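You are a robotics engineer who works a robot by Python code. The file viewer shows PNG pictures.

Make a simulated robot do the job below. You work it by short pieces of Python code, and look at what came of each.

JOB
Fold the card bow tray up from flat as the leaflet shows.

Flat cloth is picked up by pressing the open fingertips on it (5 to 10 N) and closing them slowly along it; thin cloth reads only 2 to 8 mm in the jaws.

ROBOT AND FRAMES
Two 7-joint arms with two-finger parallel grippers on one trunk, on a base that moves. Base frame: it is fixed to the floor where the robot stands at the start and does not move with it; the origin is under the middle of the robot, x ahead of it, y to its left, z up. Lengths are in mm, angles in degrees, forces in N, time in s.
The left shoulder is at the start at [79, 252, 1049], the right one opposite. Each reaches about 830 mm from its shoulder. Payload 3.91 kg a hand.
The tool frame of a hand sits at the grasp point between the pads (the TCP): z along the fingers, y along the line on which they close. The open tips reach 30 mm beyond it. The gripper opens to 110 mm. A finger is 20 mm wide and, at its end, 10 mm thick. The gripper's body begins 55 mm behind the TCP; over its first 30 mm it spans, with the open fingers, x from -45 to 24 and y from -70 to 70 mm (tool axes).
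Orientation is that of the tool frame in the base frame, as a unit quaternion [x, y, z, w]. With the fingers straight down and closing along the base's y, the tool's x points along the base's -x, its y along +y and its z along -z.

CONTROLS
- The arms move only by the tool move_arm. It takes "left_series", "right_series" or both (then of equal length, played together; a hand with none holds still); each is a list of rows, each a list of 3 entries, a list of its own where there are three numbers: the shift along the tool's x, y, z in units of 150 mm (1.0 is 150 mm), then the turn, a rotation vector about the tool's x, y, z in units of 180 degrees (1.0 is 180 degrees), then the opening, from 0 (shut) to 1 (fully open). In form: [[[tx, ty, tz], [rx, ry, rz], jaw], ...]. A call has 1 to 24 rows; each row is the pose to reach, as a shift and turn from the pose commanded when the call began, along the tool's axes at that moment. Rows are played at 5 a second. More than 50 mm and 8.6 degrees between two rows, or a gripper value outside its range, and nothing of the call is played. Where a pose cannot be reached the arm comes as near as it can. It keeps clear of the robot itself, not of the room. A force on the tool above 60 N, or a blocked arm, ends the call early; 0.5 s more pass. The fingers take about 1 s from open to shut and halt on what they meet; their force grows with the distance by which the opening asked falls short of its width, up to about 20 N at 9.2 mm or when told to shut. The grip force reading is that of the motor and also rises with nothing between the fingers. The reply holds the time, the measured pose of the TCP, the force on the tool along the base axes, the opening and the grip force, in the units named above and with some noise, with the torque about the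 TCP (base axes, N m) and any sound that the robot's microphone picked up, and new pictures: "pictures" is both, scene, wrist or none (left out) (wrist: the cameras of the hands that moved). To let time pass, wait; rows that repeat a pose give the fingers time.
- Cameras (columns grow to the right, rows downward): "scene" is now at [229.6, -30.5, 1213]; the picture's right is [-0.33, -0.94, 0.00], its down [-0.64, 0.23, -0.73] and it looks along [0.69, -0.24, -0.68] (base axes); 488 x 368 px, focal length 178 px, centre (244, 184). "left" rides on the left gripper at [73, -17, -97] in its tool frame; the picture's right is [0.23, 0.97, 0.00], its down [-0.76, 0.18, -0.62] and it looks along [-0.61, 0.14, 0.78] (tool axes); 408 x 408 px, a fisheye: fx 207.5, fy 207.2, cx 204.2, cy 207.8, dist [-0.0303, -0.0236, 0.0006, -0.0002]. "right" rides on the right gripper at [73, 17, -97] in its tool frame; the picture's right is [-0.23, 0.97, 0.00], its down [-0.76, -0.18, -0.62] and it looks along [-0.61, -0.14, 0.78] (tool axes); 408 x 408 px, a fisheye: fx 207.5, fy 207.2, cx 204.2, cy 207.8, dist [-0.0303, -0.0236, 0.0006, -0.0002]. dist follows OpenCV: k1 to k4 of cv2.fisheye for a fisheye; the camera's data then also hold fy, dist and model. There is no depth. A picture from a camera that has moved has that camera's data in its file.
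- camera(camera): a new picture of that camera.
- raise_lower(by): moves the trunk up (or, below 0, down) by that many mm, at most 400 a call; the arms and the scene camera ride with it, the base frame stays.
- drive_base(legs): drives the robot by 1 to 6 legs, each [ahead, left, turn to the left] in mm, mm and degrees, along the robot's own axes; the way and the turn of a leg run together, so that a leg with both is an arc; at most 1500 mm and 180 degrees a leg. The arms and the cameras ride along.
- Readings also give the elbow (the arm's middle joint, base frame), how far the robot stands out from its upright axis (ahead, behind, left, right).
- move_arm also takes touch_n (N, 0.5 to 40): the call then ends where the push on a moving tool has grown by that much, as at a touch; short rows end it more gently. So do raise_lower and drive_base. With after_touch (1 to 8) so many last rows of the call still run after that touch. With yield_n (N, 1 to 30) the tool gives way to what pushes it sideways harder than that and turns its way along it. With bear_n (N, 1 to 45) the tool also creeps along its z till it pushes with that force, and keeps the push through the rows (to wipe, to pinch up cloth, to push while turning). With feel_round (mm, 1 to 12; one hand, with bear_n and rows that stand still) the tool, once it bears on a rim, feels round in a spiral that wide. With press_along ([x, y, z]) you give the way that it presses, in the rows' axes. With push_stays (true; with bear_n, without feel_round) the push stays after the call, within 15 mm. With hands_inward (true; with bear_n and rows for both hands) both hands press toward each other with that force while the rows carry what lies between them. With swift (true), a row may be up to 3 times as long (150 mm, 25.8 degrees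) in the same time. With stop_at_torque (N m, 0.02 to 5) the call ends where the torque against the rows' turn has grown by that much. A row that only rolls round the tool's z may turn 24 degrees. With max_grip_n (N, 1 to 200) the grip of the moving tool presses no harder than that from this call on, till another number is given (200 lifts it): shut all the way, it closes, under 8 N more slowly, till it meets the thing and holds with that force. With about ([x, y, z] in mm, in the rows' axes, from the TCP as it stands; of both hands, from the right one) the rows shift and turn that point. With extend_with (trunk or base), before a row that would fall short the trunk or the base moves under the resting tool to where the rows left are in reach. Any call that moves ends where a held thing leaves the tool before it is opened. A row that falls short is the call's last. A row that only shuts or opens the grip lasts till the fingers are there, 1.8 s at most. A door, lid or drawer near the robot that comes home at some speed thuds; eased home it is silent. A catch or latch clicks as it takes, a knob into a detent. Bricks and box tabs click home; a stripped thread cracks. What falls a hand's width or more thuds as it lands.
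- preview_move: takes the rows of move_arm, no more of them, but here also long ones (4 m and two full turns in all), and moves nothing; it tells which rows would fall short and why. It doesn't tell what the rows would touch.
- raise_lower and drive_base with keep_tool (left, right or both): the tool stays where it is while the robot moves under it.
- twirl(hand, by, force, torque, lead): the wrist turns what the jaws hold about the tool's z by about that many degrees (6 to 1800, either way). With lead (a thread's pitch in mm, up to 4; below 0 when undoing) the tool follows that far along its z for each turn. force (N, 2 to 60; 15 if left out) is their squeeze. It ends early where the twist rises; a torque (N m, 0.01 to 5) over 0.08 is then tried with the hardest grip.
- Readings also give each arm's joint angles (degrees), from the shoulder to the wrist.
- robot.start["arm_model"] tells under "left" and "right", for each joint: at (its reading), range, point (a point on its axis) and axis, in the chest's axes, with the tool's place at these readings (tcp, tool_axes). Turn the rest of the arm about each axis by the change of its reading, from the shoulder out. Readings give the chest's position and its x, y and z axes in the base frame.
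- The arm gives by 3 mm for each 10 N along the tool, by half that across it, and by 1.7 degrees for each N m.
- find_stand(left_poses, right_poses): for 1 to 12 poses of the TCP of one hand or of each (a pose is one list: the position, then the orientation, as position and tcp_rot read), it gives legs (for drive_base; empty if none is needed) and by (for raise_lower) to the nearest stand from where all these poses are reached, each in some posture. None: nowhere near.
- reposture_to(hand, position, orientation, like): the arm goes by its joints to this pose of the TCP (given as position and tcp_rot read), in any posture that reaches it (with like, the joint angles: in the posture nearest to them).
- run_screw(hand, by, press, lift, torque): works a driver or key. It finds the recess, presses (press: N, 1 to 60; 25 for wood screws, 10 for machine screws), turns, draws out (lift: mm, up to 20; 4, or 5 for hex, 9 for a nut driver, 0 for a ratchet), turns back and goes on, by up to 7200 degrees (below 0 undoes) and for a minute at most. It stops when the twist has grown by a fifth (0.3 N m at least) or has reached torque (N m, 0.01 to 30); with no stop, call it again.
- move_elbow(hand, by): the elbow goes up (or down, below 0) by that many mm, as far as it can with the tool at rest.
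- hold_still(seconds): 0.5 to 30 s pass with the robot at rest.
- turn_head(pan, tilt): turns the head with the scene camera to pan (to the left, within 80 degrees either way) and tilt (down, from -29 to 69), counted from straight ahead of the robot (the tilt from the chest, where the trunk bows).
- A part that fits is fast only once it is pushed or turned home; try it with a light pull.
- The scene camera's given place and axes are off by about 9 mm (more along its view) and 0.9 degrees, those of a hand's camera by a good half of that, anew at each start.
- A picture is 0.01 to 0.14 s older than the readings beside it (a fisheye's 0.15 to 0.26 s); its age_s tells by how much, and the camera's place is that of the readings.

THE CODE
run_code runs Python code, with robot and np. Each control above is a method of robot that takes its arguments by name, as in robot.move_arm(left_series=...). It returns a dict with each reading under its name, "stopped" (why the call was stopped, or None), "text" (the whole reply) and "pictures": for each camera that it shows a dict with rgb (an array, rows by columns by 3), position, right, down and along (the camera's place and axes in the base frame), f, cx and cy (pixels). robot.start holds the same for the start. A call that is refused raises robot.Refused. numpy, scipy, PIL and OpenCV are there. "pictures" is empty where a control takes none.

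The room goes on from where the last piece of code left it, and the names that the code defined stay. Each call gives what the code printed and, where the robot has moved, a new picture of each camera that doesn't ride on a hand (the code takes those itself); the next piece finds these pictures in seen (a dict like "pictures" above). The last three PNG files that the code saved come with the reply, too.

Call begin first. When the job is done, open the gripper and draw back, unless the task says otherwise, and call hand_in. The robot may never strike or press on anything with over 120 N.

Request:
begin()

```text
The code runs in /workdir/runs/start0.
time: 0.0
left_position: [428.1, 58.4, 1072.5]
left_tcp_rot: [-0.001, 1.0, -0.001, 0.0]
left_contact_force: [0.2, -0.3, 0.7]
left_wrist_torque: [0.0, 0.04, 0.02]
left_width: 110.1
left_gripper_force: 0.1
left_joint angles: [144.4, 21.7, -77.7, 101.2, 114.1, -104.9, 84.9]
left_elbow: [374.1, 348.4, 1171.7]
right_position: [291.0, -220.5, 1123.3]
right_tcp_rot: [0.0, 1.0, 0.0, 0.0]
right_contact_force: [0.1, -0.8, -0.3]
right_wrist_torque: [0.02, 0.01, -0.02]
right_width: 109.9
right_gripper_force: 0.1
right_joint angles: [39.4, 143.3, 35.0, 126.9, -25.3, 82.3, -132.9]
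right_elbow: [70.8, -438.6, 1328.8]
trunk travel left (down, up): [-311.0, 204.0]
robot x, y, heading: [-2.3, -1.5, 0.5]
stands out: [477.0, 314.0, 412.0, 515.0]
chest position: [62.6, -0.7, 1059.2]
chest axes: [[0.8383, 0.0, -0.5452], [0.0, 1.0, 0.0], [0.5452, 0.0, 0.8383]]
head pan, tilt: [-19.3, 42.9]
at 0 s; pictures: scene
```

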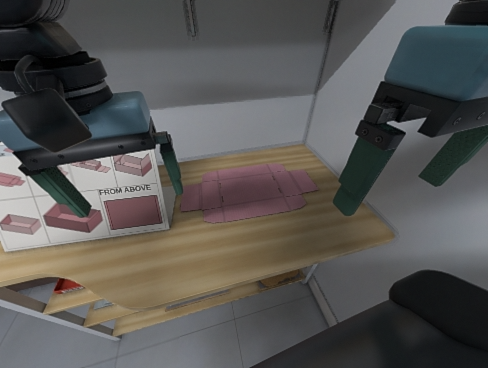

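```python
from PIL import Image
import json
print({k:v for k,v in robot.start.items() if k not in ('pictures','text')})
def save(p,name,s=2):
    im=Image.fromarray(p['rgb']); im=im.resize((im.width*s,im.height*s),Image.LANCZOS); im.save(name)
for c in ['scene','left','right']:
    r=robot.camera(camera=c)
    p=r['pictures'][c]
    print(c,{k:v for k,v in p.items() if k!='rgb'})
    save(p,c+'.png')
```

```text
{'stopped': None, 'time': 0.0, 'left_position': [428.1, 58.4, 1072.5], 'left_tcp_rot': [-0.001, 1.0, -0.001, 0.0], 'left_contact_force': [0.2, -0.3, 0.7], 'left_wrist_torque': [0.0, 0.04, 0.02], 'left_width': 110.1, 'left_gripper_force': 0.1, 'left_joint angles': [144.4, 21.7, -77.7, 101.2, 114.1, -104.9, 84.9], 'left_elbow': [374.1, 348.4, 1171.7], 'right_position': [291.0, -220.5, 1123.3], 'right_tcp_rot': [0.0, 1.0, 0.0, 0.0], 'right_contact_force': [0.1, -0.8, -0.3], 'right_wrist_torque': [0.02, 0.01, -0.02], 'right_width': 109.9, 'right_gripper_force': 0.1, 'right_joint angles': [39.4, 143.3, 35.0, 126.9, -25.3, 82.3, -132.9], 'right_elbow': [70.8, -438.6, 1328.8], 'trunk travel left (down, up)': [-311.0, 204.0], 'robot x, y, heading': [-2.3, -1.5, 0.5], 'stands out': [477.0, 314.0, 412.0, 515.0], 'chest position': [62.6, -0.7, 1059.2], 'chest axes': [[0.8383, 0.0, -0.5452], [0.0, 1.0, 0.0], [0.5452, 0.0, 0.8383]], 'head pan, tilt': [-19.3, 42.9], 'arm_model': {'left': {'at': [144.36, 21.72, -77.69, 101.16, 114.14, -104.91, 84.94], 'range': [[-66.0, 170.0], [-23.0, 147.0], [-147.0, 147.0], [2.0, 144.0], [-164.0, 164.0], [-115.0, 115.0], [-172.0, 172.0]], 'point': [[20.0, 182.0, 0.0], [20.0, 252.0, 0.0], [74.1, 288.9, 75.4], [201.3, 347.9, 263.8], [210.8, 259.0, 314.4], [196.6, 58.0, 369.6], [226.5, 57.9, 323.5]], 'axis': [[0.0, -1.0, 0.0], [-0.8127, 0.0, 0.5827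], [-0.5414, -0.3701, -0.755], [0.84, -0.198, -0.5052], [0.068, 0.9621, -0.2641], [-0.8349, -0.09, -0.543], [-0.5453, 0.0011, 0.8382]], 'slides': [False, False, False, False, False, False, False], 'tcp': [300.2, 57.8, 210.3], 'tool_axes': [[-0.8382, -0.0018, -0.5453], [-0.0009, 1.0, -0.0019], [0.5453, -0.0011, -0.8382]]}, 'right': {'at': [39.37, 143.31, 34.95, 126.92, -25.35, 82.25, -132.87], 'range': [[-66.0, 170.0], [-23.0, 147.0], [-147.0, 147.0], [2.0, 144.0], [-164.0, 164.0], [-115.0, 115.0], [-172.0, 172.0]], 'point': [[20.0, -182.0, 0.0], [20.0, -252.0, 0.0], [-30.8, -311.7, 61.9], [-136.8, -437.1, 229.8], [-78.7, -371.7, 283.9], [54.7, -220.0, 337.1], [84.7, -220.0, 291.0]], 'axis': [[0.0, -1.0, 0.0], [-0.773, 0.0, -0.6344], [-0.5087, -0.5975, 0.6199], [-0.7535, 0.6572, 0.0151], [0.6385, 0.7262, 0.2548], [-0.614, 0.6803, -0.4003], [0.5459, -0.0004, -0.8379]], 'slides': [False, False, False, False, False, False, False], 'tcp': [158.4, -220.1, 177.9], 'tool_axes': [[-0.8379, 0.0, -0.5459], [0.0002, 1.0, -0.0003], [0.5459, -0.0004, -0.8379]]}}}
scene {'position': array([ 229.6,  -30.5, 1213. ]), 'right': array([-0.3308, -0.9437,  0.    ]), 'down': array([-0.6421,  0.2251, -0.7328]), 'along': array([ 0.6915, -0.2424, -0.6805]), 'f': 178.3, 'cx': 244.0, 'cy': 184.0, 'age_s': 0.042}
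left {'position': array([ 355.8,   40. , 1170.3]), 'right': array([-0.2286,  0.9735, -0.0014]), 'down': array([0.7609, 0.1796, 0.6235]), 'along': array([ 0.6072,  0.1414, -0.7819]), 'f': 207.5, 'cx': 204.2, 'cy': 207.8, 'fy': 207.2, 'dist': array([-0.0303, -0.0236,  0.0006, -0.0002]), 'model': 'fisheye', 'age_s': 0.21}
right {'position': array([ 219.9, -202.3, 1219.9]), 'right': array([0.2258, 0.9741, 0.0014]), 'down': array([ 0.7607, -0.1773,  0.6244]), 'along': array([ 0.6086, -0.14  , -0.7811]), 'f': 207.5, 'cx': 204.2, 'cy': 207.8, 'fy': 207.2, 'dist': array([-0.0303, -0.0236,  0.0006, -0.0002]), 'model': 'fisheye', 'age_s': 0.212}
at 0 s; pictures: scene.png, left.png, right.png
```

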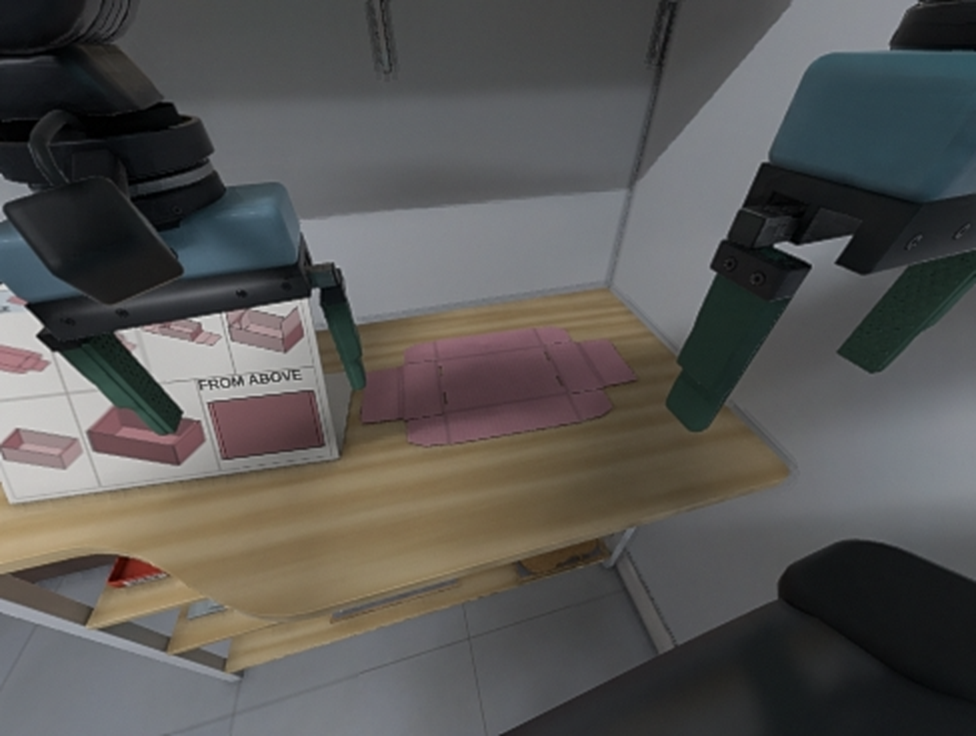

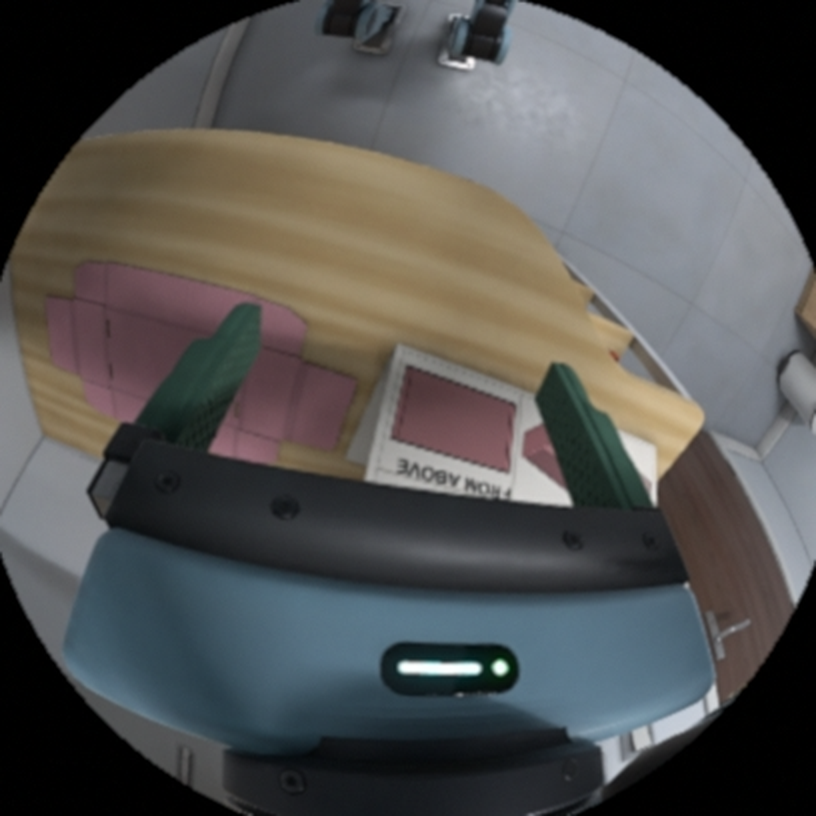

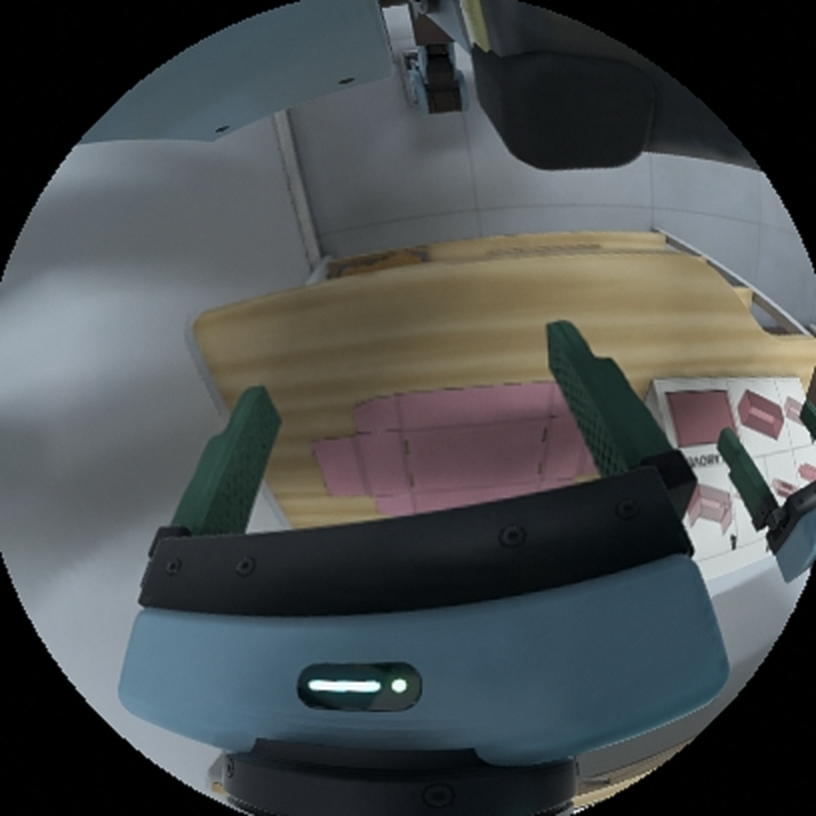

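```python
import cv2, math
from scipy.spatial.transform import Rotation as Rot, Slerp
np.set_printoptions(precision=1,suppress=True,linewidth=150)
def ray(p,u,v):
    if p.get('model')=='fisheye':
        K=np.array([[p['f'],0,p['cx']],[0,p['fy'],p['cy']],[0,0,1.]])
        x=(u-p['cx'])/p['f']; y=(v-p['cy'])/p['fy']; rd=math.hypot(x,y); k=p['dist']
        th=rd
        for i in range(30):
            f=th*(1+k[0]*th**2+k[1]*th**4+k[2]*th**6+k[3]*th**8)-rd
            df=1+3*k[0]*th**2+5*k[1]*th**4+7*k[2]*th**6+9*k[3]*th**8
            th-=f/df
        s=math.sin(th)/max(rd,1e-9)
        d=p['right']*x*s+p['down']*y*s+p['along']*math.cos(th)
    else:
        d=p['right']*(u-p['cx'])/p['f']+p['down']*(v-p['cy'])/p['f']+p['along']
    return np.array(p['position'],float),d/np.linalg.norm(d)
def proj(p,P):
    P=np.atleast_2d(np.array(P,float))-p['position']
    x=P@p['right'];y=P@p['down'];z=P@p['along']
    if p.get('model')=='fisheye':
        r=np.hypot(x,y);th=np.arctan2(r,z);k=p['dist']
        rd=th*(1+k[0]*th**2+k[1]*th**4+k[2]*th**6+k[3]*th**8)
        s=rd/np.maximum(r,1e-9)
        return np.stack([p['cx']+p['f']*x*s,p['cy']+p['fy']*y*s],1)
    return np.stack([p['cx']+p['f']*x/z,p['cy']+p['f']*y/z],1)
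def onz(p,u,v,z):
    o,d=ray(p,u,v); return o+d*(z-o[2])/d[2]
def tri(obs):
    A=np.zeros((3,3));b=np.zeros(3)
    for p,u,v in obs:
        o,d=ray(p,u,v);M=np.eye(3)-np.outer(d,d);A+=M;b+=M@o
    X=np.linalg.solve(A,b)
    e=[np.linalg.norm(np.cross(X-ray(p,u,v)[0],ray(p,u,v)[1])) for p,u,v in obs]
    return X,np.array(e)
def cam(c): return robot.camera(camera=c)['pictures'][c]
S=cam('scene');L=cam('left');R=cam('right')
print(tri([(S,361/2,421/2),(L,357/2,378/2)]))
print(tri([(S,636/2,379/2),(L,46/2,296/2),(R,313/2,441/2)]))
print(tri([(S,339/2,458/2),(L,398/2,345/2),(R,652/2,380/2)]))
print(tri([(S,790/2,470/2),(R,194/2,318/2)]))
```

```text
(array([621.3,  40.5, 778.6]), array([1.4, 1.4]))
(array([ 563.7, -420. ,  785.8]), array([8.3, 1.7, 7.3]))
(array([567.1,  75.3, 783.7]), array([5.2, 2.6, 6.5]))
(array([ 345.2, -516.4,  771.4]), array([2.6, 2.6]))
at 0 s; pictures: none, as the robot has not moved
```

```python
state={}
def upd(r):
    for h in ('left','right'):
        if h+'_position' in r:
            state[h]=dict(p=np.array(r[h+'_position'],float),R=Rot.from_quat(r[h+'_tcp_rot']),w=r.get(h+'_width'),F=np.array(r.get(h+'_contact_force',[0,0,0])),q=r.get(h+'_joint angles'),el=r.get(h+'_elbow'))
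    return r
upd(robot.start)
cmd={h:dict(p=state[h]['p'].copy(),R=state[h]['R'],j=1.0) for h in ('left','right')}
DOWN=Rot.from_quat([0,1,0,0])
def ori(yaw=0,tx=0,ty=0):
    # yaw about base z, then tilt about base x and base y (deg)
    return Rot.from_euler('y',ty,degrees=True)*Rot.from_euler('x',tx,degrees=True)*Rot.from_euler('z',yaw,degrees=True)*DOWN
def rep(r,hs=('left','right')):
    print('t',r.get('time'),'stopped',r.get('stopped'))
    for h in hs:
        if h+'_position' in r:
            Rm=Rot.from_quat(r[h+'_tcp_rot']).as_matrix()
            print(' ',h,r[h+'_position'],'z',np.round(Rm[:,2],2).tolist(),'y',np.round(Rm[:,1],2).tolist(),'F',r[h+'_contact_force'],'w',r[h+'_width'],'g',r[h+'_gripper_force'],'q',r.get(h+'_joint angles'))
    for l in r['text'].split('\n'):
        if any(s in l.lower() for s in ('sound','short','click','thud','heard','block','stop')): print('  >>',l)
def rows_from(h,poses):
    p0=cmd[h]['p'];R0=cmd[h]['R'];out=[]
    for p,R_,j in poses:
        t=R0.inv().apply(np.array(p,float)-p0)/150
        rv=(R0.inv()*R_).as_rotvec()/np.pi
        out.append([t.tolist(),rv.tolist(),float(np.clip(j,0,1))])
    return out
def nsteps(a,b,step,astep):
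    return max(1,int(np.ceil(max(np.linalg.norm(np.array(b[0])-a[0])/step,np.degrees((a[1].inv()*b[1]).magnitude())/astep)-1e-6)))
def lerp(a,b,n):
    sl=Slerp([0,1],Rot.concatenate([a[1],b[1]]))
    return [(np.array(a[0])+(np.array(b[0],float)-a[0])*k/n,sl(k/n),b[2]) for k in range(1,n+1)]
def play(L=None,Rr=None,quiet=False,**kw):
    n=len(L) if L else len(Rr)
    r=None
    for i in range(0,n,24):
        a={}
        if L: a['left_series']=rows_from('left',L[i:i+24])
        if Rr: a['right_series']=rows_from('right',Rr[i:i+24])
        r=upd(robot.move_arm(**a,**kw))
        for h,P in (('left',L),('right',Rr)):
            if P:
                p,R_,j=P[min(i+24,n)-1]
                err=np.linalg.norm(state[h]['p']-p); ae=np.degrees((state[h]['R'].inv()*R_).magnitude())
                if r['stopped'] or err>4 or ae>3 or 'bear_n' in kw or 'yield_n' in kw:
                    if err>4 or ae>3: print('   !',h,'off target by',round(err,1),'mm',round(ae,1),'deg')
                    cmd[h]=dict(p=state[h]['p'].copy(),R=state[h]['R'],j=j)
                else: cmd[h]=dict(p=np.array(p,float),R=R_,j=j)
        if r['stopped']: break
    if not quiet or r['stopped']: rep(r,[h for h,P in (('left',L),('right',Rr)) if P])
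    return r
def cur(h): return (cmd[h]['p'].copy(),cmd[h]['R'],cmd[h]['j'])
def tgt(h,p=None,R_=None,j=None,d=None):
    c=cur(h)
    pp=c[0] if p is None else np.array(p,float)
    if d is not None: pp=pp+np.array(d,float)
    return (pp,c[1] if R_ is None else R_,c[2] if j is None else j)
def go(h,p=None,R_=None,j=None,d=None,step=35,astep=7,hold=0,**kw):
    a=cur(h);b=tgt(h,p,R_,j,d)
    P=lerp(a,b,nsteps(a,b,step,astep))+[b]*hold
    return play(P,None,**kw) if h=='left' else play(None,P,**kw)
def go2(bl,br,step=35,astep=7,hold=0,**kw):
    al=cur('left');ar=cur('right')
    n=max(nsteps(al,bl,step,astep),nsteps(ar,br,step,astep))
    return play(lerp(al,bl,n)+[bl]*hold,lerp(ar,br,n)+[br]*hold,**kw)
def sync(r=None):
    if r is not None: upd(r)
    for h in ('left','right'): cmd[h].update(p=state[h]['p'].copy(),R=state[h]['R'])
r=go('left',[330,300,1080])
r=robot.turn_head(pan=25,tilt=25); rep(r)
S=r['pictures']['scene']; save(S,'scene.png',3)
L=cam('left'); save(L,'left.png')
```

```text
t 2.1 stopped None
  left [331.5, 297.3, 1080.9] z [0.0, -0.0, -1.0] y [-0.0, 1.0, -0.0] F [0.5, 0.5, 0.1] w 110.1 g 0.0 q [147.6, 66.9, -71.6, 127.7, 125.6, -114.4, 70.5]
t 3.6 stopped None
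  left [331.5, 297.3, 1080.9] z [0.0, -0.0, -1.0] y [-0.0, 1.0, -0.0] F [-0.5, -0.5, -1.1] w 110.1 g 0.1 q [147.7, 66.8, -71.6, 127.7, 125.6, -114.5, 70.6]
  right [291.0, -220.5, 1123.3] z [0.0, 0.0, -1.0] y [0.0, 1.0, 0.0] F [-0.1, -0.6, 0.1] w 109.9 g 0.1 q [39.0, 143.3, 34.7, 127.4, -25.6, 81.6, -132.8]
at 4 s; pictures: scene, scene.png, left.png
```

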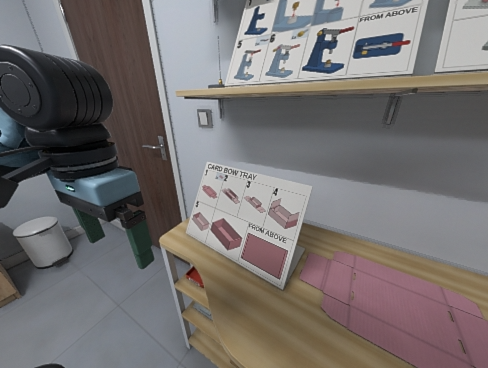

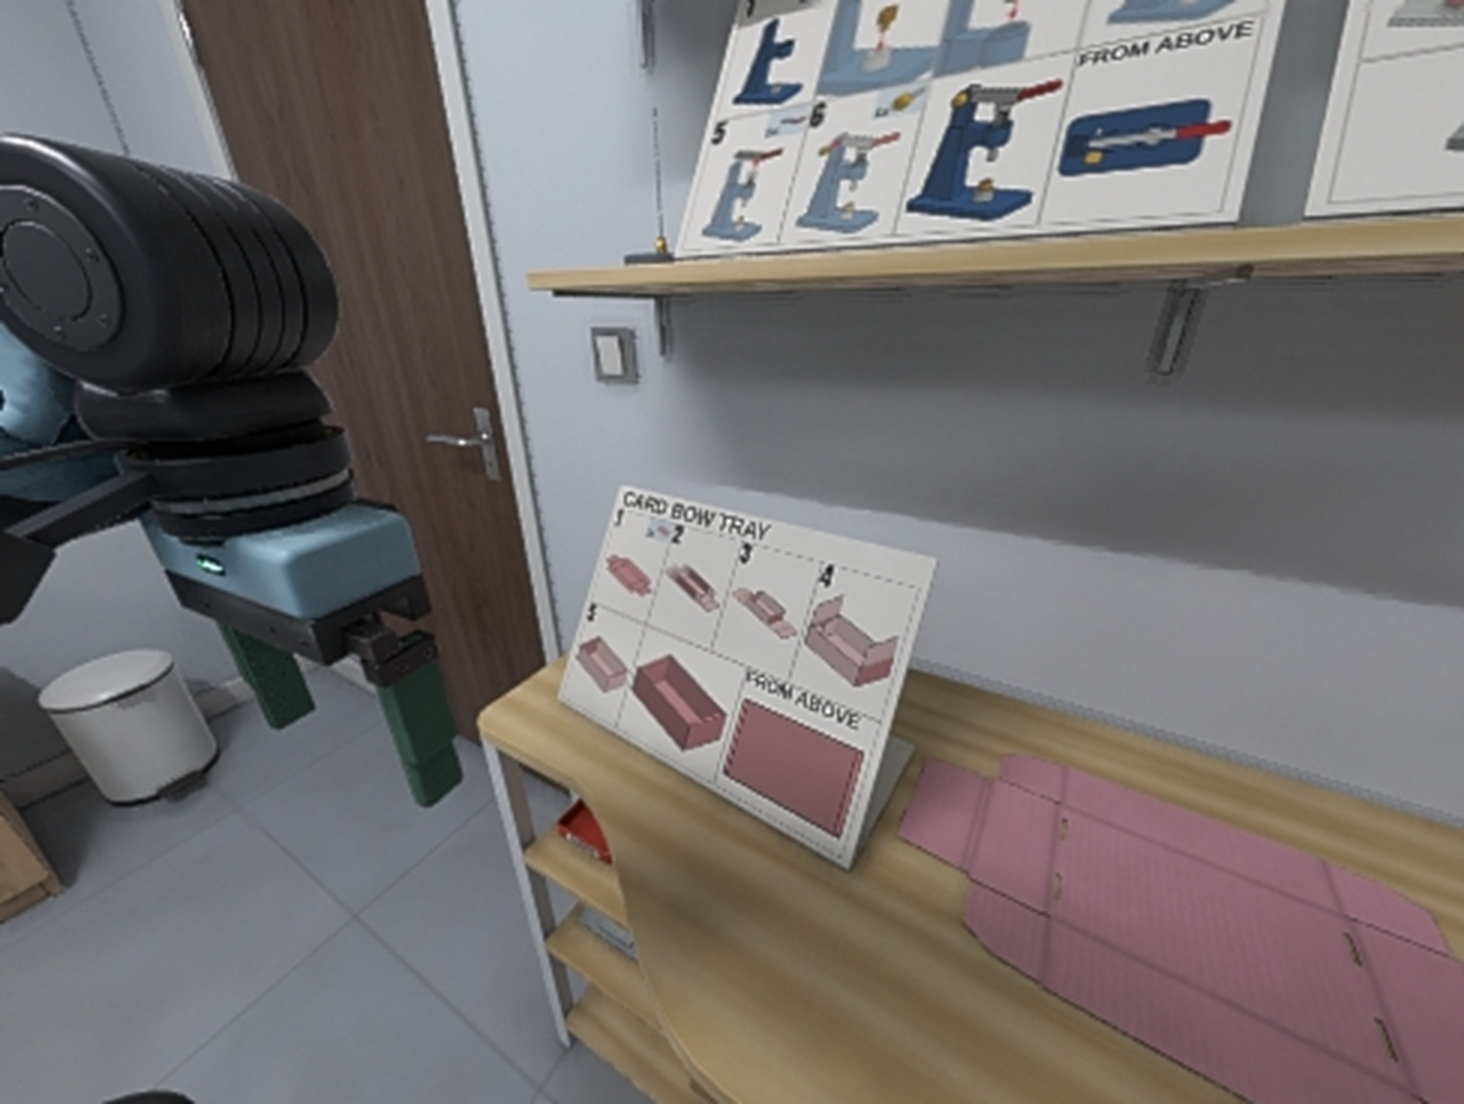

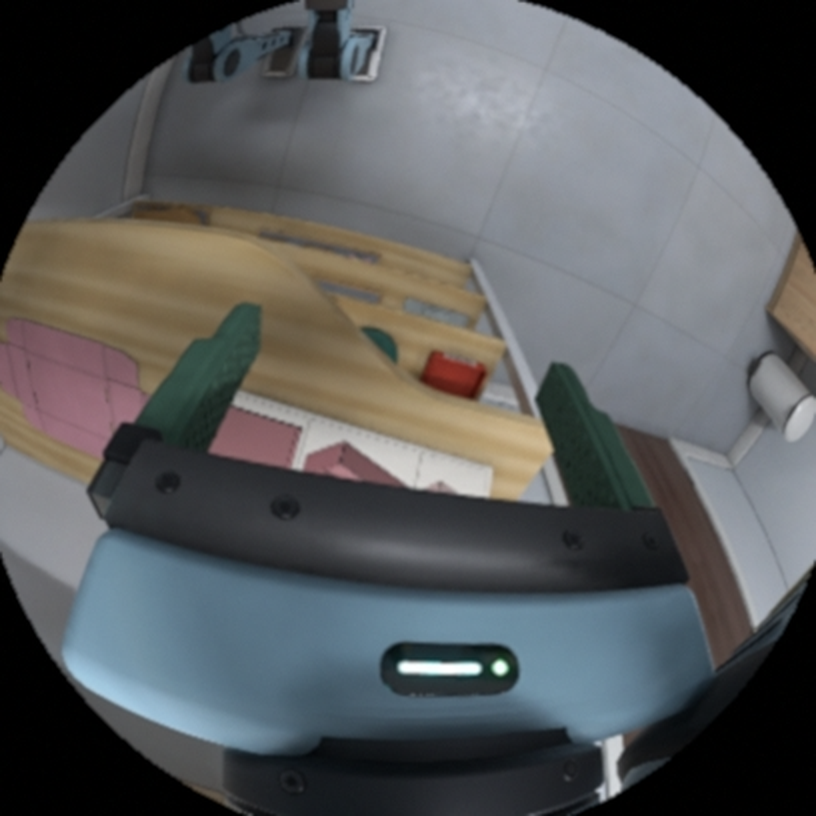

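```python
print(S['position'],S['along'])
for n,(u,v) in dict(BR=(849,870),BL=(556,701),deskL=(480,718),back=(915,665),back2=(1460,822),base=(915,745)).items(): print(n,onz(S,u/3,v/3,780))
for n,(u,v) in dict(TL=(620,486),TR=(937,558),shL=(528,272),shR=(1460,217),shL2=(555,294)).items():
    o,d=ray(S,u/3,v/3); print(n,d*100,[o+d*(x-o[0])/d[0] for x in (600,650,700)])
S1=S
r=robot.raise_lower(by=-100); sync(r); rep(r); print(r['text'])
S2=cam('scene'); save(S2,'scene.png',3); print(S2['position'])
```

```text
[ 235.5   43.9 1247.7] [ 0.8  0.4 -0.4]
BR [570.   82.4 780. ]
BL [635.3 482.2 780. ]
deskL [570.9 546.1 780. ]
back [911.  71. 780.]
back2 [ 875.9 -456.2  780. ]
base [753.   49.4 780. ]
TL [ 75.8  57.8 -30.1] [array([ 600. ,  321.8, 1103.1]), array([ 650. ,  359.9, 1083.2]), array([ 700. ,  398. , 1063.4])]
TR [ 91.5   3.2 -40.3] [array([ 600. ,   56.5, 1087. ]), array([ 650. ,   58.2, 1065. ]), array([ 700. ,   60. , 1042.9])]
shL [72.2 69.   4.5] [array([ 600. ,  392.1, 1270.2]), array([ 650. ,  439.8, 1273.3]), array([ 700. ,  487.6, 1276.3])]
shR [ 90.8 -41.    8.1] [array([ 600. , -120.6, 1280.3]), array([ 650. , -143.2, 1284.8]), array([ 700. , -165.8, 1289.2])]
shL2 [74.8 66.4  1.4] [array([ 600. ,  367.5, 1254.3]), array([ 650. ,  411.9, 1255.3]), array([ 700. ,  456.3, 1256.2])]
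t 4.7 stopped the arm was blocked (no touch is felt); the commanded pose is now the measured one
  left [331.9, 300.7, 1059.0] z [-0.0, -0.0, -1.0] y [-0.0, 1.0, 0.0] F [1.4, -0.3, 0.6] w 110.1 g 0.0 q [147.5, 67.4, -70.4, 128.4, 125.7, -114.8, 70.8]
  right [292.9, -220.2, 1100.8] z [0.0, -0.0, -1.0] y [0.0, 1.0, -0.0] F [0.9, -0.6, -0.7] w 109.9 g 0.0 q [35.0, 138.1, 41.8, 128.1, -29.2, 84.5, -126.3]
  >> stops so far: 1
  >> stopped: the arm was blocked (no touch is felt); the commanded pose is now the measured one
time: 4.7
left_position: [331.9, 300.7, 1059.0]
left_tcp_rot: [-0.001, 1.0, 0.0, -0.001]
left_contact_force: [1.4, -0.3, 0.6]
left_wrist_torque: [0.01, 0.0, -0.04]
left_width: 110.1
left_gripper_force: 0.0
left_joint angles: [147.5, 67.4, -70.4, 128.4, 125.7, -114.8, 70.8]
left_elbow: [220.1, 548.0, 1104.0]
right_position: [292.9, -220.2, 1100.8]
right_tcp_rot: [0.0, 1.0, -0.001, 0.0]
right_contact_force: [0.9, -0.6, -0.7]
right_wrist_torque: [0.02, 0.07, -0.03]
right_width: 109.9
right_gripper_force: 0.0
right_joint angles: [35.0, 138.1, 41.8, 128.1, -29.2, 84.5, -126.3]
right_elbow: [99.0, -459.3, 1294.9]
the right forearm leant on something, up to 18 N
trunk travel left (down, up): [-293.0, 221.0]
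robot x, y, heading: [-2.3, -1.5, 0.5]
stands out: [379.0, 316.0, 620.0, 537.0]
chest position: [65.3, 0.3, 1044.2]
chest axes: [[0.8296, -0.0001, -0.5583], [0.0, 1.0, -0.0003], [0.5583, 0.0002, 0.8296]]
head pan, tilt: [25.0, 24.9]
stops so far: 1
stopped: the arm was blocked (no touch is felt); the commanded pose is now the measured one
[ 241.1   44.1 1227.2]
at 5 s; pictures: scene, scene.png
```

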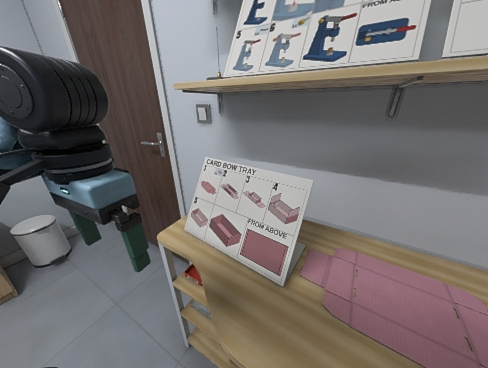

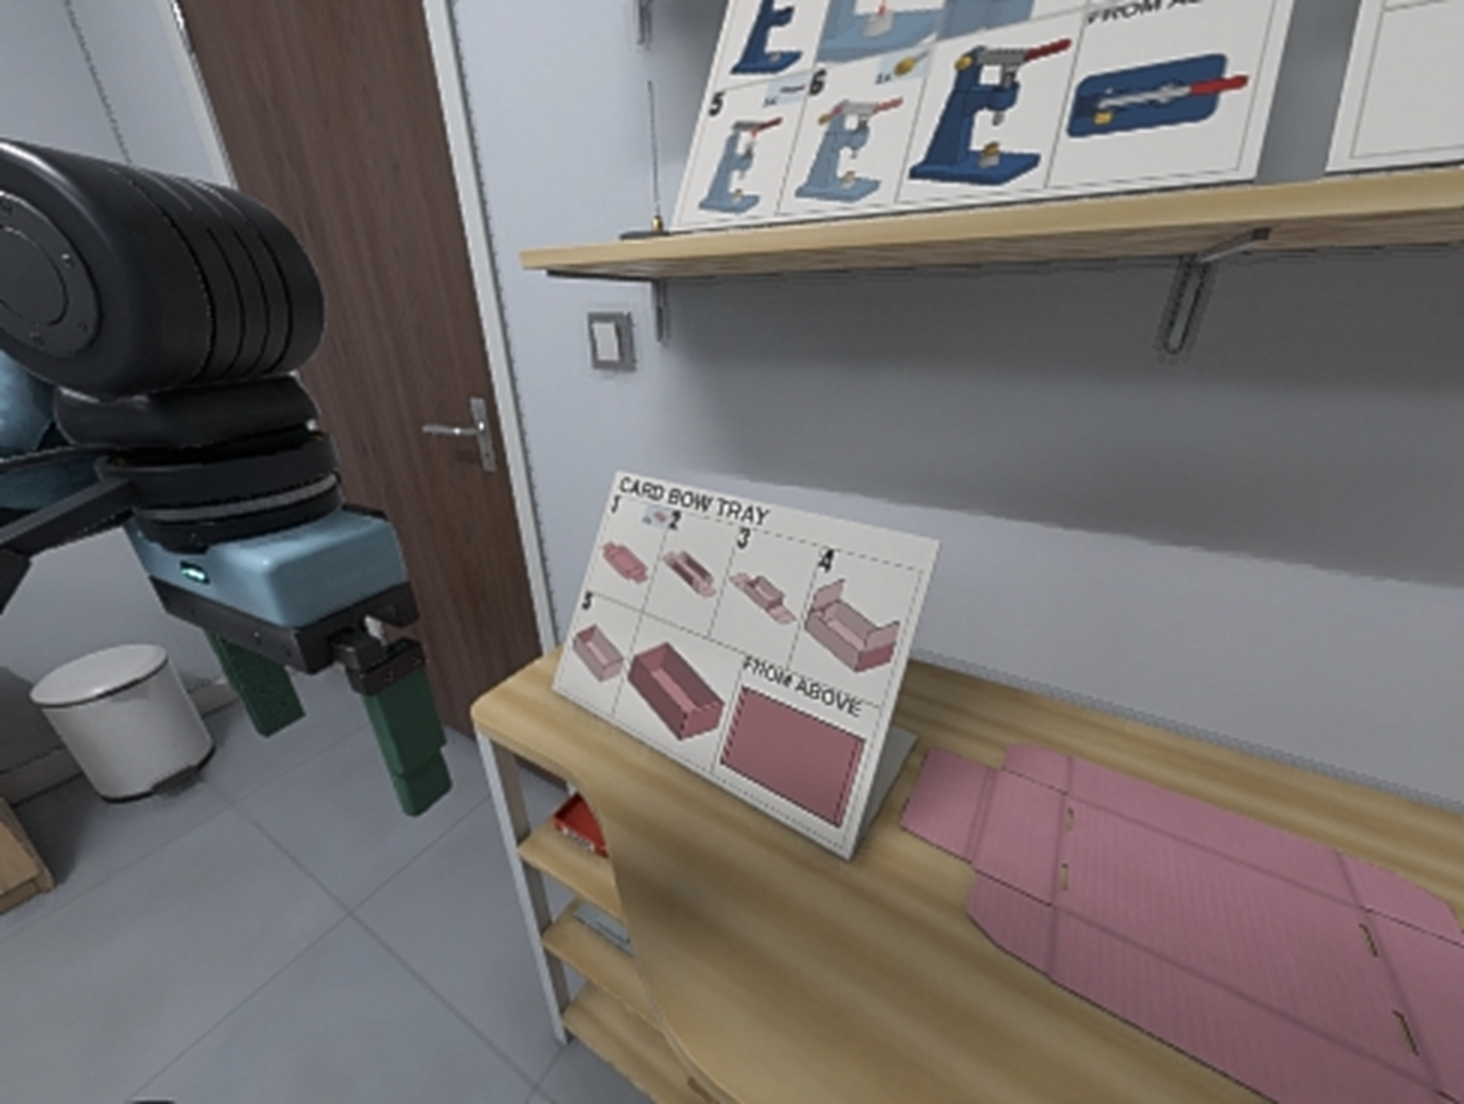

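```python
r=robot.raise_lower(by=22); sync(r); print(r['text'])
r=robot.turn_head(pan=-75,tilt=15); S=r['pictures']['scene']; save(S,'s1.png',2); Sa=S
r=robot.turn_head(pan=-60,tilt=55); S=r['pictures']['scene']; save(S,'s2.png',2); Sb=S
r=robot.turn_head(pan=-25,tilt=10); S=r['pictures']['scene']; save(S,'s3.png',2); Sc=S
```

```text
time: 5.5
left_position: [331.9, 302.0, 1058.4]
left_tcp_rot: [-0.001, 1.0, -0.001, -0.001]
left_contact_force: [0.0, -0.3, -0.2]
left_wrist_torque: [0.0, 0.01, -0.02]
left_width: 110.1
left_gripper_force: 0.0
left_joint angles: [146.9, 67.3, -69.7, 128.4, 125.7, -115.0, 71.0]
left_elbow: [220.1, 548.0, 1104.0]
right_position: [292.5, -218.6, 1104.2]
right_tcp_rot: [0.0, 1.0, -0.002, 0.001]
right_contact_force: [1.0, 0.3, 0.5]
right_wrist_torque: [-0.02, -0.02, 0.01]
right_width: 109.9
right_gripper_force: 0.1
right_joint angles: [34.4, 137.8, 42.8, 127.8, -29.4, 85.2, -125.6]
right_elbow: [100.7, -460.9, 1294.0]
the right forearm leant on something, up to 19 N
trunk travel left (down, up): [-295.0, 220.0]
robot x, y, heading: [-2.3, -1.5, 0.5]
stands out: [378.0, 316.0, 620.0, 537.0]
chest position: [65.1, 1.1, 1045.9]
chest axes: [[0.8302, -0.0004, -0.5575], [-0.0001, 1.0, -0.0008], [0.5575, 0.0007, 0.8302]]
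head pan, tilt: [25.0, 24.9]
stops so far: 2
stopped: the arm was blocked (no touch is felt); the commanded pose is now the measured one
at 11 s; pictures: scene, s1.png, s2.png, s3.png
```

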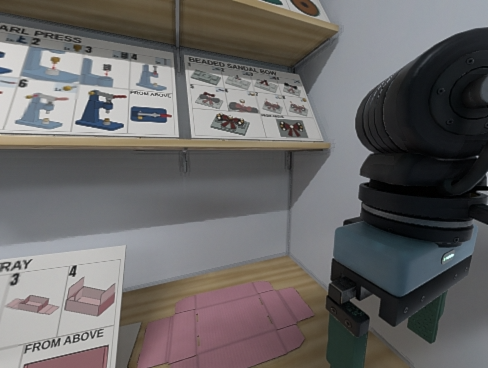

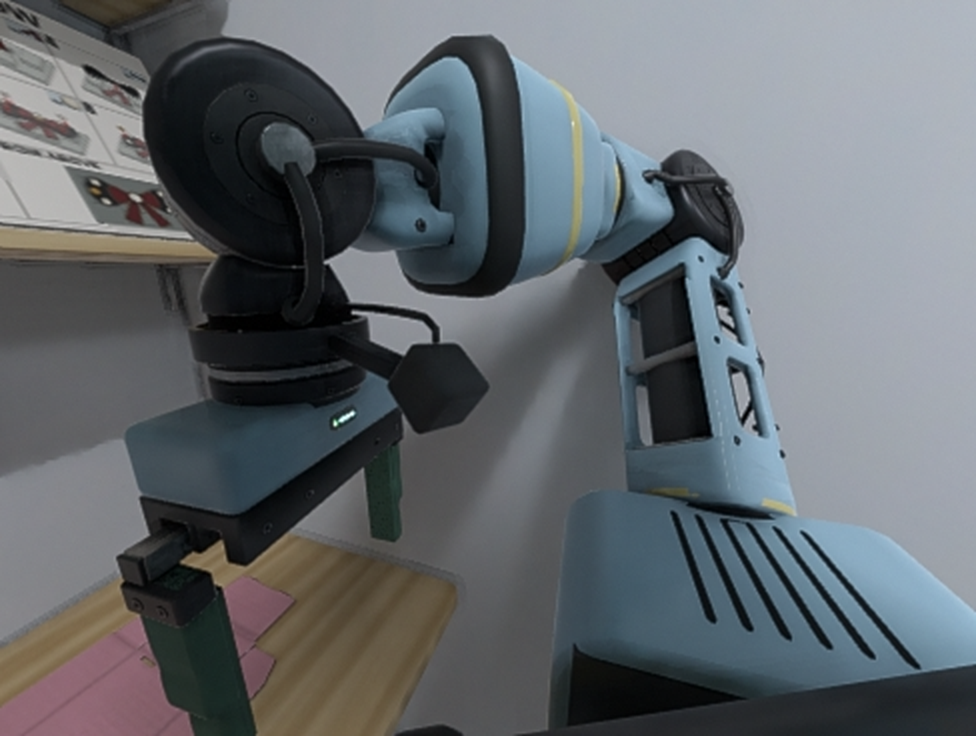

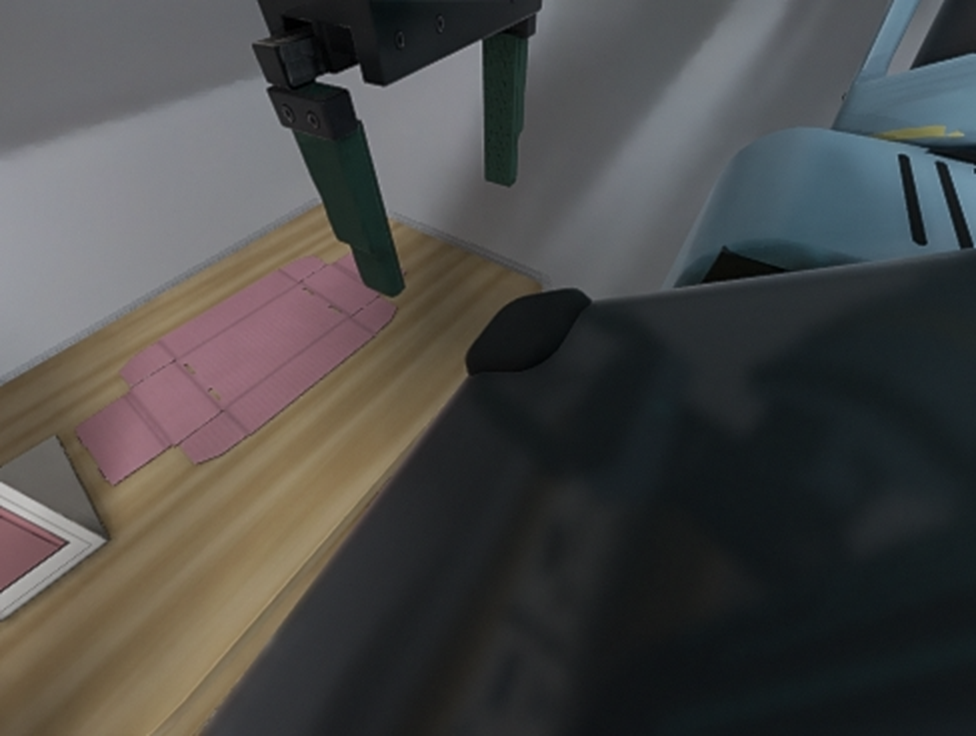

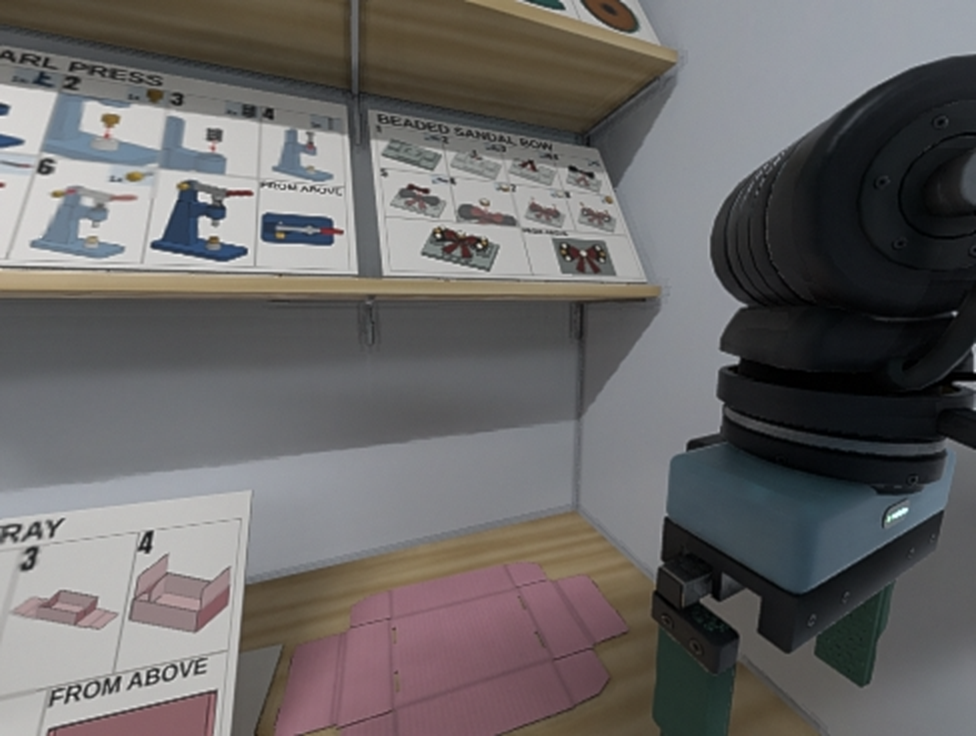

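```python
r=robot.drive_base(legs=[[0,100,0]]); sync(r); print(r['text'])
```

```text
time: 12.5
left_position: [331.1, 398.7, 1059.5]
left_tcp_rot: [-0.001, 1.0, 0.0, -0.001]
left_contact_force: [0.7, 0.1, 0.4]
left_wrist_torque: [-0.01, -0.03, -0.02]
left_width: 110.1
left_gripper_force: 0.1
left_joint angles: [146.9, 67.3, -69.7, 128.4, 125.7, -115.0, 71.0]
left_elbow: [219.4, 649.3, 1101.4]
right_position: [293.1, -119.6, 1102.9]
right_tcp_rot: [0.0, 1.0, -0.002, 0.0]
right_contact_force: [0.0, 0.4, 0.7]
right_wrist_torque: [0.01, 0.03, -0.01]
right_width: 109.9
right_gripper_force: 0.1
right_joint angles: [34.4, 137.8, 42.8, 127.8, -29.5, 85.1, -125.6]
right_elbow: [102.1, -361.1, 1291.7]
the right forearm leant on something, up to 7 N
trunk travel left (down, up): [-295.0, 220.0]
robot x, y, heading: [-1.3, 101.8, 0.0]
stands out: [379.0, 316.0, 620.0, 538.0]
chest position: [66.0, 99.1, 1044.4]
chest axes: [[0.8301, -0.0002, -0.5576], [0.0, 1.0, -0.0004], [0.5576, 0.0003, 0.8301]]
head pan, tilt: [-25.0, 9.9]
stops so far: 2
at 12 s; pictures: scene
```

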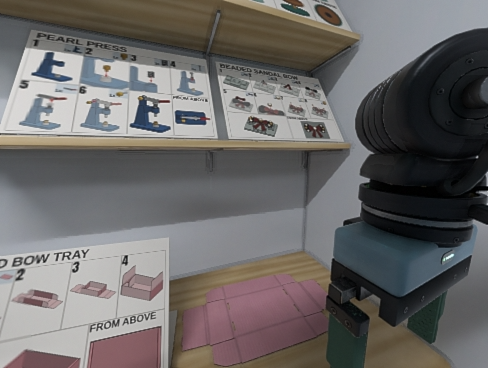

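```python
r=robot.hold_still(seconds=0.5); print([l for l in r['text'].split('\n') if 'lean' in l])
Sd=seen['scene']
print('shelf right front',tri([(Sc,661/2,290/2),(Sd,351,145)]))
print('shelf bracket bottom',tri([(Sc,371/2,345/2),(Sd,211,173),(S1,1163/3,378/3)]))
print('corner',tri([(Sc,577/2,510/2),(Sd,304,249)]),onz(Sd,304,249,780))
print('TR',tri([(Sc,252/2,490/2),(Sd,170,238),(S1,937/3,558/3)]))
r=robot.turn_head(pan=10,tilt=30); S=r['pictures']['scene']; save(S,'s1.png',3); Se=S
```

```text
[]
shelf right front (array([ 650.1, -536.1, 1281.4]), array([0.8, 0.8]))
shelf bracket bottom (array([ 973.8, -128.7, 1175.8]), array([4.1, 5.7, 6.6]))
corner (array([ 852.4, -558.2,  785.2]), array([3., 3.])) [ 864.1 -567.8  780. ]
TR (array([ 746.2,   52.6, 1024.1]), array([3. , 6.7, 9.1]))
at 14 s; pictures: scene, s1.png
```

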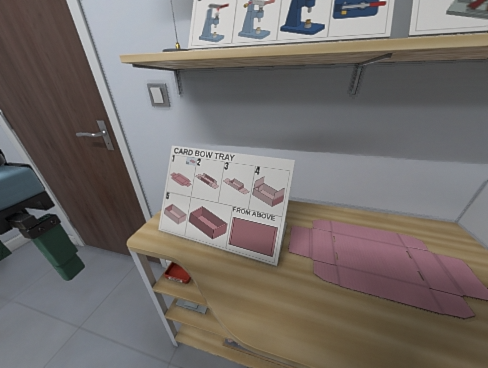

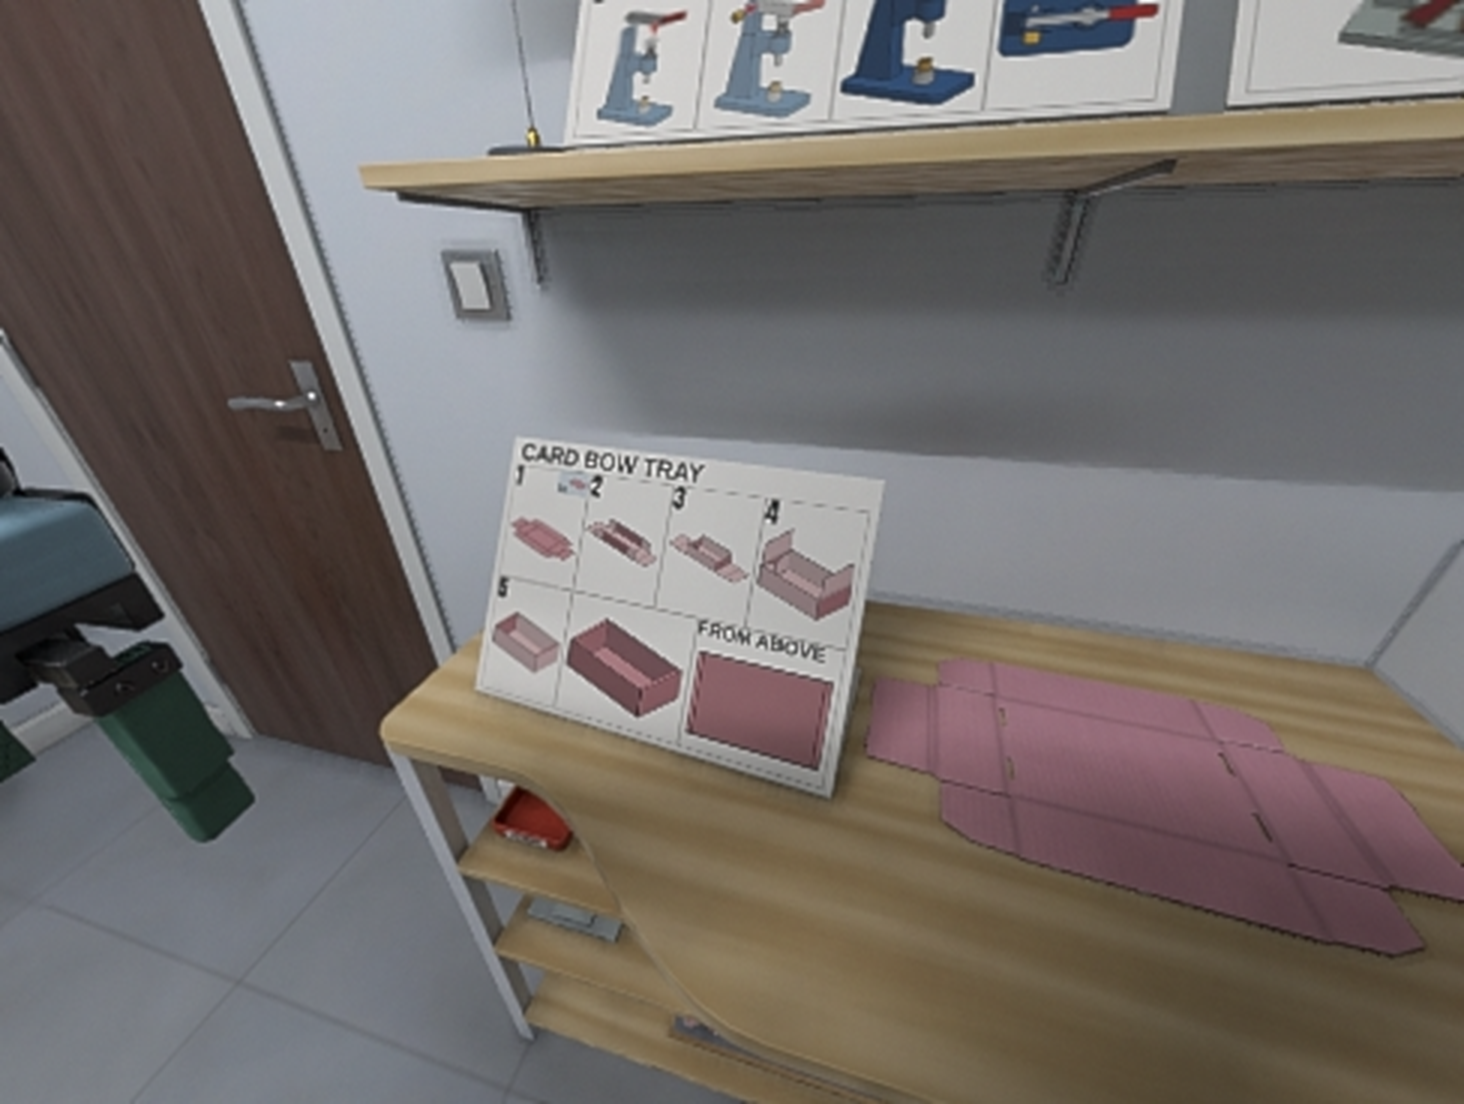

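```python
def rectify(p,O,U,V,W,H,s=3):
    # image of plane O + a*U + b*V ; a in 0..W (cols), b in 0..H (rows)
    a,b=np.meshgrid(np.arange(int(W*s))/s,np.arange(int(H*s))/s)
    P=np.array(O,float)+a[...,None]*np.array(U,float)+b[...,None]*np.array(V,float)
    uv=proj(p,P.reshape(-1,3)).reshape(a.shape+(2,)).astype(np.float32)
    return cv2.remap(p['rgb'],uv[...,0],uv[...,1],cv2.INTER_CUBIC)
Rl=ori(yaw=-9,ty=0); Rl=Rot.from_euler('z',-9,degrees=True)*ori(ty=-45)
b=([600,370,1040],Rl,1.0)
pv=robot.preview_move(left_series=rows_from('left',lerp(cur('left'),b,8))); print(pv['text'])
```

```text
every row is in reach
at 14 s; pictures: scene
```

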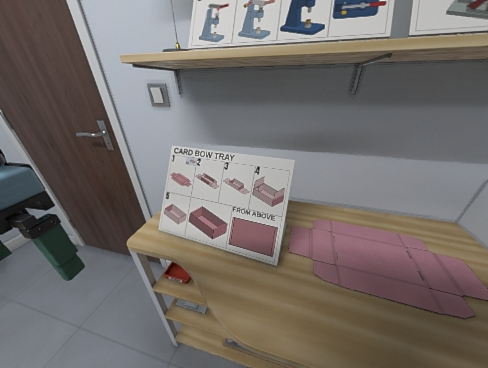

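```python
r=go('left',b[0],b[1]); print(r['left_elbow'])
L1=cam('left'); Image.fromarray(L1['rgb'][::-1,::-1]).resize((1224,1224),Image.LANCZOS).save('left.png')
```

```text
t 16.4 stopped None
  left [601.4, 369.0, 1042.5] z [0.7, -0.11, -0.71] y [0.15, 0.99, 0.0] F [0.2, 0.2, -0.6] w 110.1 g 0.1 q [132.1, 56.8, -74.5, 110.5, 70.3, -77.6, 45.5]
  >> stops so far: 2
[288.6, 616.0, 1070.6]
at 16 s; pictures: scene, left.png
```

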